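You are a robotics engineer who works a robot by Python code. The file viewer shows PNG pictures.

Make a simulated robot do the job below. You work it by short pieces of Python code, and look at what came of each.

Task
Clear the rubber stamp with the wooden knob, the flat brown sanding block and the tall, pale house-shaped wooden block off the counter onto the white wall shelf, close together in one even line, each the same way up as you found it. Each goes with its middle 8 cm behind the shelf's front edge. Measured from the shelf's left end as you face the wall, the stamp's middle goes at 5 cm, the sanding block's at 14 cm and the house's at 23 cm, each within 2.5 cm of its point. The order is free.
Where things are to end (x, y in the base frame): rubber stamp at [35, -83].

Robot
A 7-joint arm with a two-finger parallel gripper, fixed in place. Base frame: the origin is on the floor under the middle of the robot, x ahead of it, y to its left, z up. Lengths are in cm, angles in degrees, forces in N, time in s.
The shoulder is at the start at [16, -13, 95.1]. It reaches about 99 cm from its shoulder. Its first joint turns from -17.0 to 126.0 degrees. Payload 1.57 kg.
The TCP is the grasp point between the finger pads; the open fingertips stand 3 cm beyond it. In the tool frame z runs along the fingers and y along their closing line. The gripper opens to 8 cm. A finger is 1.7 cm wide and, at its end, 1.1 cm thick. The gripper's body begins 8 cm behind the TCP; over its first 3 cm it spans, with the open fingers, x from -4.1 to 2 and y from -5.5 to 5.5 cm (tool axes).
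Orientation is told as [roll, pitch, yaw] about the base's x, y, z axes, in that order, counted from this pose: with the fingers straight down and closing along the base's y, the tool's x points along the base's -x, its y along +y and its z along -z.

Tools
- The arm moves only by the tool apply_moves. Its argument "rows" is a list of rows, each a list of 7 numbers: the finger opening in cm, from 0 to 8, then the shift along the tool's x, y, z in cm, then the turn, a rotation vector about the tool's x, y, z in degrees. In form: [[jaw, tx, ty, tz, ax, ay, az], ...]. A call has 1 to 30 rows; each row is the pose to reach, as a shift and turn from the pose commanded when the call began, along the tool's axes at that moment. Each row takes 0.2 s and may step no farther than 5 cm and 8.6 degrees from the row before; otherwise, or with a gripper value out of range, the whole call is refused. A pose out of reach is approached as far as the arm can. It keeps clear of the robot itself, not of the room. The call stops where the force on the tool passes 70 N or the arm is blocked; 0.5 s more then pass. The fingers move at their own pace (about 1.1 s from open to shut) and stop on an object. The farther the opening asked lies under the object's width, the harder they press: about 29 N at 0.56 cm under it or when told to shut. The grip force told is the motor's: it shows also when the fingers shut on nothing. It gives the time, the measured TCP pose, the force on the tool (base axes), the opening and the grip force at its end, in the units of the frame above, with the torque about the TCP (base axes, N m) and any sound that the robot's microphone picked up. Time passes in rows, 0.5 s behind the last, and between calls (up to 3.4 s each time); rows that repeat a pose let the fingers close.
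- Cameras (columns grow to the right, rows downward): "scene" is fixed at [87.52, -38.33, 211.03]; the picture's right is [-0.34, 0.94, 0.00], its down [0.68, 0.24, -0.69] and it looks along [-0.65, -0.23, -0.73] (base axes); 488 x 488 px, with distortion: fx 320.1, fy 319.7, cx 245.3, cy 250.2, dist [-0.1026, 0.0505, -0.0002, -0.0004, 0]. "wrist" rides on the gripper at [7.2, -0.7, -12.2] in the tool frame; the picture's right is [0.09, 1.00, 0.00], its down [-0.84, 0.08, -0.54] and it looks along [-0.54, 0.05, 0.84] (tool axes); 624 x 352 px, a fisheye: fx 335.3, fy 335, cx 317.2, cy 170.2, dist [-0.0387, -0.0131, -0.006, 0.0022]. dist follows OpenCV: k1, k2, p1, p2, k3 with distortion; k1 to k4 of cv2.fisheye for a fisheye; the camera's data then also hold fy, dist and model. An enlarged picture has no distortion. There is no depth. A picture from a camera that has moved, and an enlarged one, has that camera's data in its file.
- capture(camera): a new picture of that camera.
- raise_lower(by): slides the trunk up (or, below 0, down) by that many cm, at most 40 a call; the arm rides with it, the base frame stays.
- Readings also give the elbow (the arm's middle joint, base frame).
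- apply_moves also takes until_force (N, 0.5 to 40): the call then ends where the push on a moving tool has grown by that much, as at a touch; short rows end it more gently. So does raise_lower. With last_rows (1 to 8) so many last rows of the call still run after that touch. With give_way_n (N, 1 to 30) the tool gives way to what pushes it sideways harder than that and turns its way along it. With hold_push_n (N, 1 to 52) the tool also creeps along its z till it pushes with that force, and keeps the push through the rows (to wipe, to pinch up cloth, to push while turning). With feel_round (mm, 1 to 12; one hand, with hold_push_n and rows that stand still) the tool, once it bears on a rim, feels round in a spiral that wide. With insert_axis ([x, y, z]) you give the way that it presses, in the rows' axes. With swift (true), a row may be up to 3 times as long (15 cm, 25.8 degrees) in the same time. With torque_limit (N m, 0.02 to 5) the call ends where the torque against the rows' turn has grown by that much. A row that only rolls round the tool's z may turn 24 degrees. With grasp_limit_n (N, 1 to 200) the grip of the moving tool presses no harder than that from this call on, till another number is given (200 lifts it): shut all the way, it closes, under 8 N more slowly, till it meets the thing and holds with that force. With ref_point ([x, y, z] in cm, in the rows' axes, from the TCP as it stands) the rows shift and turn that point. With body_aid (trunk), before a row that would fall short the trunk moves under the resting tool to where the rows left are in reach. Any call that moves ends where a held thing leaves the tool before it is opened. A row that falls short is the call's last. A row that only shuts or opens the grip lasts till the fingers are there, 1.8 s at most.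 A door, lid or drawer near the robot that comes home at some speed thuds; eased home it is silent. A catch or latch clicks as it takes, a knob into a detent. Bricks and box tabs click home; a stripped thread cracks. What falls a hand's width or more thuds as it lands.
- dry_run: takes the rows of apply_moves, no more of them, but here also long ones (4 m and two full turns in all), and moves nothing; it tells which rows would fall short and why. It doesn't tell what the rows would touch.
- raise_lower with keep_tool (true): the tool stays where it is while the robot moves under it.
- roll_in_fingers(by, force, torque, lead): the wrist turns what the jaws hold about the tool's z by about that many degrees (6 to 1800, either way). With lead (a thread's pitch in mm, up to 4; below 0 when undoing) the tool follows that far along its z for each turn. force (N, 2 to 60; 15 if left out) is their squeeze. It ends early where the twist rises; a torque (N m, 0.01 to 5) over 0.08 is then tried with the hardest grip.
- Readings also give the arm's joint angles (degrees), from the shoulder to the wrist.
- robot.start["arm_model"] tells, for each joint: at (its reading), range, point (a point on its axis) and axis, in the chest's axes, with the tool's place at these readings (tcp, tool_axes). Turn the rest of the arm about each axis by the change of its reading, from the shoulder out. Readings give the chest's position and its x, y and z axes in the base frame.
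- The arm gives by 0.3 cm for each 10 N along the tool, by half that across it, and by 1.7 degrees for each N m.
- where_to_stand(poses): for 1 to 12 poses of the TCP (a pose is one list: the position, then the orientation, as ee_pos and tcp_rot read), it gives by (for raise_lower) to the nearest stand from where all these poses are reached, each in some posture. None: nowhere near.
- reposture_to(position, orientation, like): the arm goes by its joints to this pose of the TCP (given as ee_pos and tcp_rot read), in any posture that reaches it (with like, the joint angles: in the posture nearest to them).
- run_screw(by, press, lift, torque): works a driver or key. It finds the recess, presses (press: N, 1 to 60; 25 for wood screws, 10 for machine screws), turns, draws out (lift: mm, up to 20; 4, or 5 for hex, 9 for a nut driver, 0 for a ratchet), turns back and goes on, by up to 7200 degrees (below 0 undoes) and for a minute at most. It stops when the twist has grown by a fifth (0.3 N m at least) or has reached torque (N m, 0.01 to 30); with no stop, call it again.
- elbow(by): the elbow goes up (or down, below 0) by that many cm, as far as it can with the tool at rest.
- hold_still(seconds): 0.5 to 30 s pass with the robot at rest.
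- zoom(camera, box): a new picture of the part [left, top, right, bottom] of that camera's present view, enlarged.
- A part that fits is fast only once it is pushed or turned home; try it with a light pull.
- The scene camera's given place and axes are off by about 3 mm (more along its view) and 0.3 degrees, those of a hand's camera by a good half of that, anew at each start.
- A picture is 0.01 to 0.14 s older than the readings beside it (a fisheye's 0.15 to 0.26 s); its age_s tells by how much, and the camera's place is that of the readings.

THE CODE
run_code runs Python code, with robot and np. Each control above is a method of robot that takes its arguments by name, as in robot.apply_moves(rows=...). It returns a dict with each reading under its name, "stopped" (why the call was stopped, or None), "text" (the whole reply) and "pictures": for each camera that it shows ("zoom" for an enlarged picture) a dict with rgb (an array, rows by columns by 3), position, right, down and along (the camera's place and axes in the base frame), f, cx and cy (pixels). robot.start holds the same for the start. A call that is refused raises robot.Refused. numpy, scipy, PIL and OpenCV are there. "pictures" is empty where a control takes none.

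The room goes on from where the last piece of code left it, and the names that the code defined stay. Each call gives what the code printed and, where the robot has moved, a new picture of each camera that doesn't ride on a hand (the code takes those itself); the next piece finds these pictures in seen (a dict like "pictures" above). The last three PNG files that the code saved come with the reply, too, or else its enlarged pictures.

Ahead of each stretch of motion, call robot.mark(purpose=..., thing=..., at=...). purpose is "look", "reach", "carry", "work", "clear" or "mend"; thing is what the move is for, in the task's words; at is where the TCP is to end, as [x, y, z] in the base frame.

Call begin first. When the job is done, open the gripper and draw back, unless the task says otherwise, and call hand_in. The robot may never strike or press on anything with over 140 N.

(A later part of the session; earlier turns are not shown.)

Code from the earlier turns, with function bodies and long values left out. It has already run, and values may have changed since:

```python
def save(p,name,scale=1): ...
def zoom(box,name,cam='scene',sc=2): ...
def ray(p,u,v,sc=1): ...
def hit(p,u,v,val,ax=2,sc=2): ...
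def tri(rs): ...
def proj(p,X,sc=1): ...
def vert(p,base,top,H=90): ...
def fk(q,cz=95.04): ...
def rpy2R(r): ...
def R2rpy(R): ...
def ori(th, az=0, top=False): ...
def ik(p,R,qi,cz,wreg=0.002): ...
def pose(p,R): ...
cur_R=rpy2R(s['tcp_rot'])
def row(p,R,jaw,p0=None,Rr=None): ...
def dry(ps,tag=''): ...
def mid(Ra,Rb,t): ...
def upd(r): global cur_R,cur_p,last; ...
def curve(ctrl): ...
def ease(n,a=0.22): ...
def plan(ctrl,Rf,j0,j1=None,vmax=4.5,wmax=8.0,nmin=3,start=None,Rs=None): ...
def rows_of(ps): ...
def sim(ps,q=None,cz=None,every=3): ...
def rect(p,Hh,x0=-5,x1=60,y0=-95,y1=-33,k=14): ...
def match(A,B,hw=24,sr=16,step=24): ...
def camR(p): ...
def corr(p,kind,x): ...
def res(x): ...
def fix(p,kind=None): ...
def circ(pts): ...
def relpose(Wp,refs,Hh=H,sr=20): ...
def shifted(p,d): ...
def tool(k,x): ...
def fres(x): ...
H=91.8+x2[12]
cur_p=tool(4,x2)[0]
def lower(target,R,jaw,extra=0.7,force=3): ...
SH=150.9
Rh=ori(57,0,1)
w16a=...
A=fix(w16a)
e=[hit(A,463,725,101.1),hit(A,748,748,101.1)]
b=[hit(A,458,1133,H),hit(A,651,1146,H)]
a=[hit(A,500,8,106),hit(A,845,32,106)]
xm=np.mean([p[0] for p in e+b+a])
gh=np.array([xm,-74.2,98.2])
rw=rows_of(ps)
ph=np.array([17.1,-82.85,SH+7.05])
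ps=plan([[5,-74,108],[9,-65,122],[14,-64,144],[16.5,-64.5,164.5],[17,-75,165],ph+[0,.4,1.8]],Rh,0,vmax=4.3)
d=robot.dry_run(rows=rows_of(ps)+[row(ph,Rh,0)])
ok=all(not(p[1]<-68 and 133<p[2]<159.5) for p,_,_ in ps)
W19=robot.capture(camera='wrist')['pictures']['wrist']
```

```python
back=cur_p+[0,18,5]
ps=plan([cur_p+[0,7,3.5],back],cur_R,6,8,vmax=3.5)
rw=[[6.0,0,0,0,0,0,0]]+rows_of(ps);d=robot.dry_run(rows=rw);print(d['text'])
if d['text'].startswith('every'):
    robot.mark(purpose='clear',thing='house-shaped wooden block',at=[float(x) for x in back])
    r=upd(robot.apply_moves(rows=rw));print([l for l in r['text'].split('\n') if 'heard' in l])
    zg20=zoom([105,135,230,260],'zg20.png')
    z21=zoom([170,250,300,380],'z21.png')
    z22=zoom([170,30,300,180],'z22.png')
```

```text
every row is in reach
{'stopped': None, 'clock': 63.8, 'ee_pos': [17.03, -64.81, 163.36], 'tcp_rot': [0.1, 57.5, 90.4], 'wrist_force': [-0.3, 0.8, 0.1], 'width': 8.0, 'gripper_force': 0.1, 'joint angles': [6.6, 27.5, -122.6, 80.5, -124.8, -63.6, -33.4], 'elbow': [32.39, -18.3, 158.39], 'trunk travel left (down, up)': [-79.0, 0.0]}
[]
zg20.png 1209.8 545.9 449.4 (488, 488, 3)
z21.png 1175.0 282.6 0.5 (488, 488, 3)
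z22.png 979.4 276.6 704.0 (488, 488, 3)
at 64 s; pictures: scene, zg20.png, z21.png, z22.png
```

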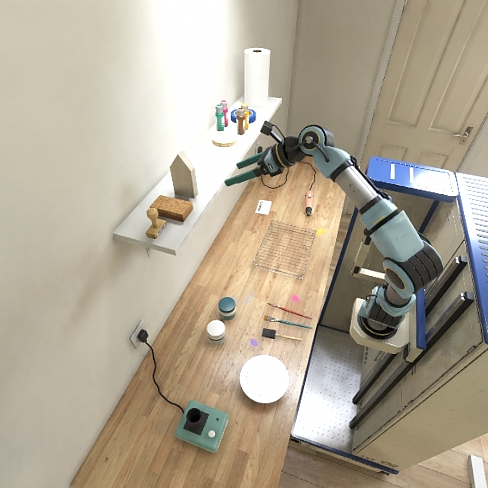

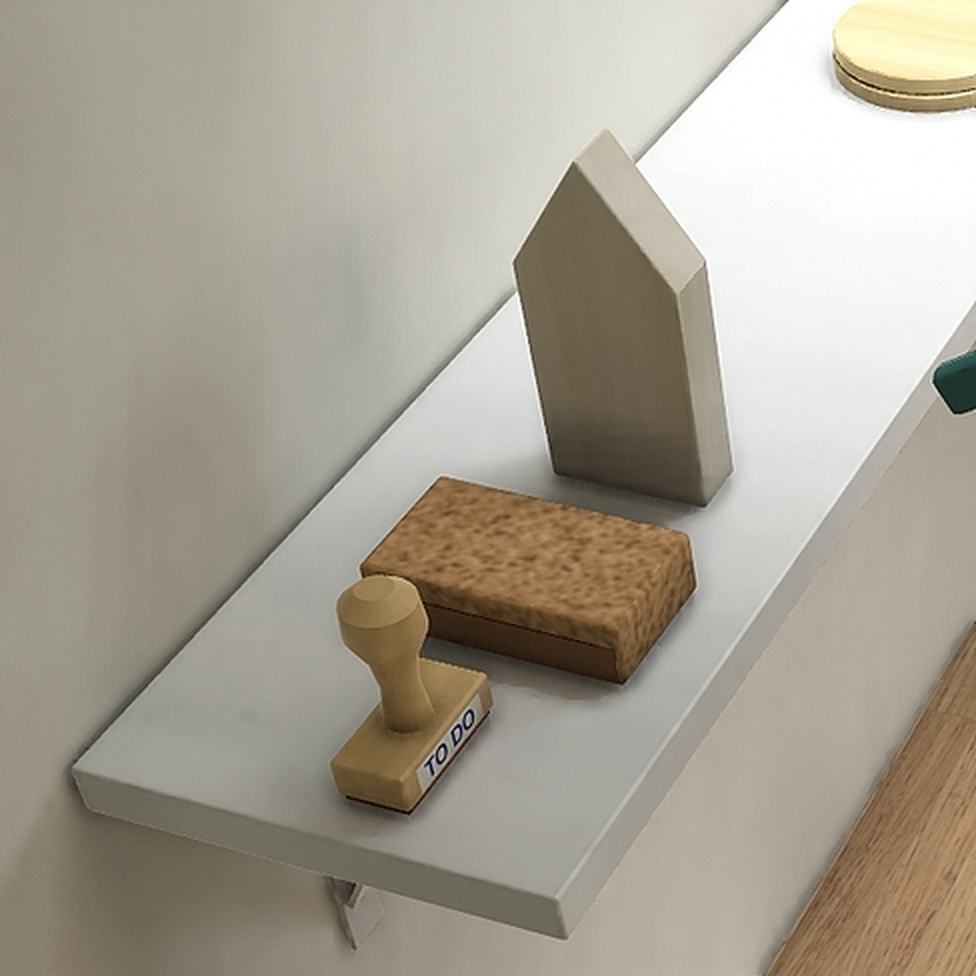

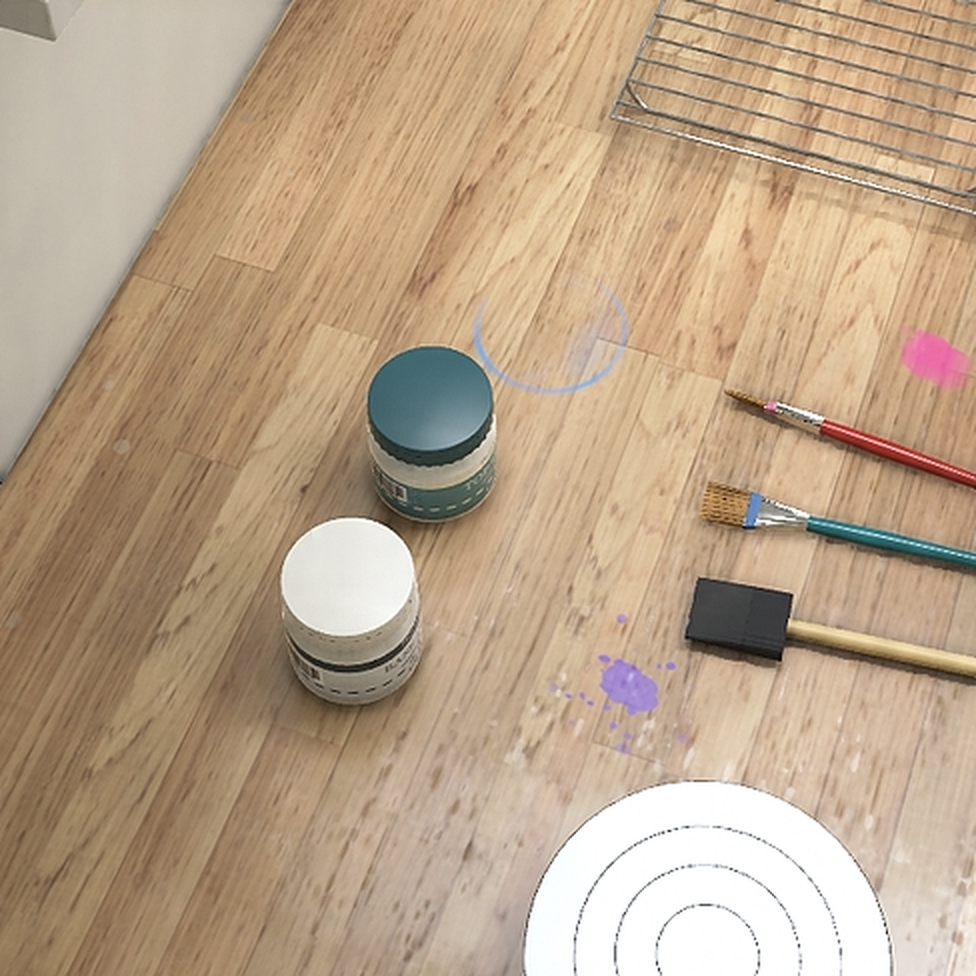

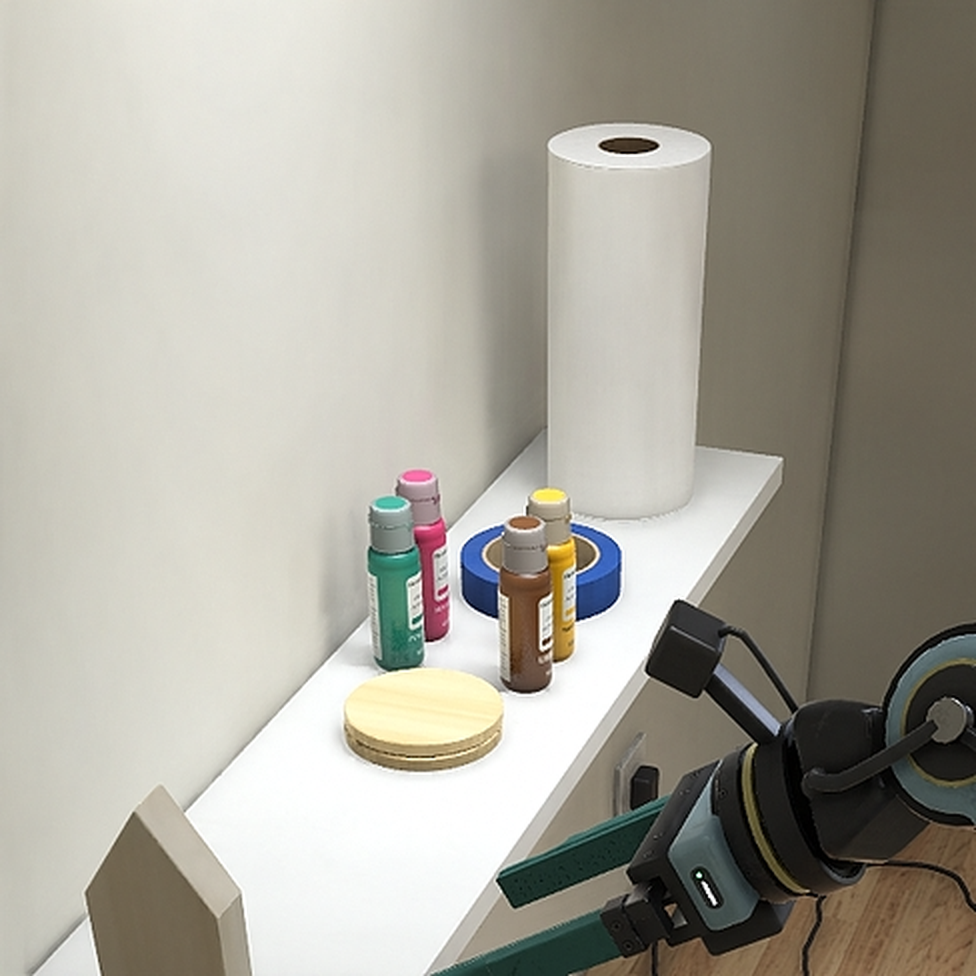

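```python
G=fix(zg20);c0=hit(G,559,899,SH)
for n,c in [('stamp',(hit(G,347,799,SH)+hit(G,490,714,SH))/2),('block',np.mean([hit(G,*q,SH+2.85) for q in[(360,566),(441,475),(689,533),(617,629)]],0)),('house',(hit(G,555,473,SH)+hit(G,733,472,SH))/2)]:
    print(n,c,'from left end, behind edge',(c0-c)[:2])
```

```text
stamp [ 35.41 -83.04 150.9 ] from left end, behind edge [4.7  8.18]
block [ 26.5  -83.05 153.75] from left end, behind edge [13.61  8.19]
house [ 17.29 -83.14 150.9 ] from left end, behind edge [22.81  8.28]
at 64 s; pictures: none, as the robot has not moved
```

Request:
hand_in()

```text
Handed in.
```

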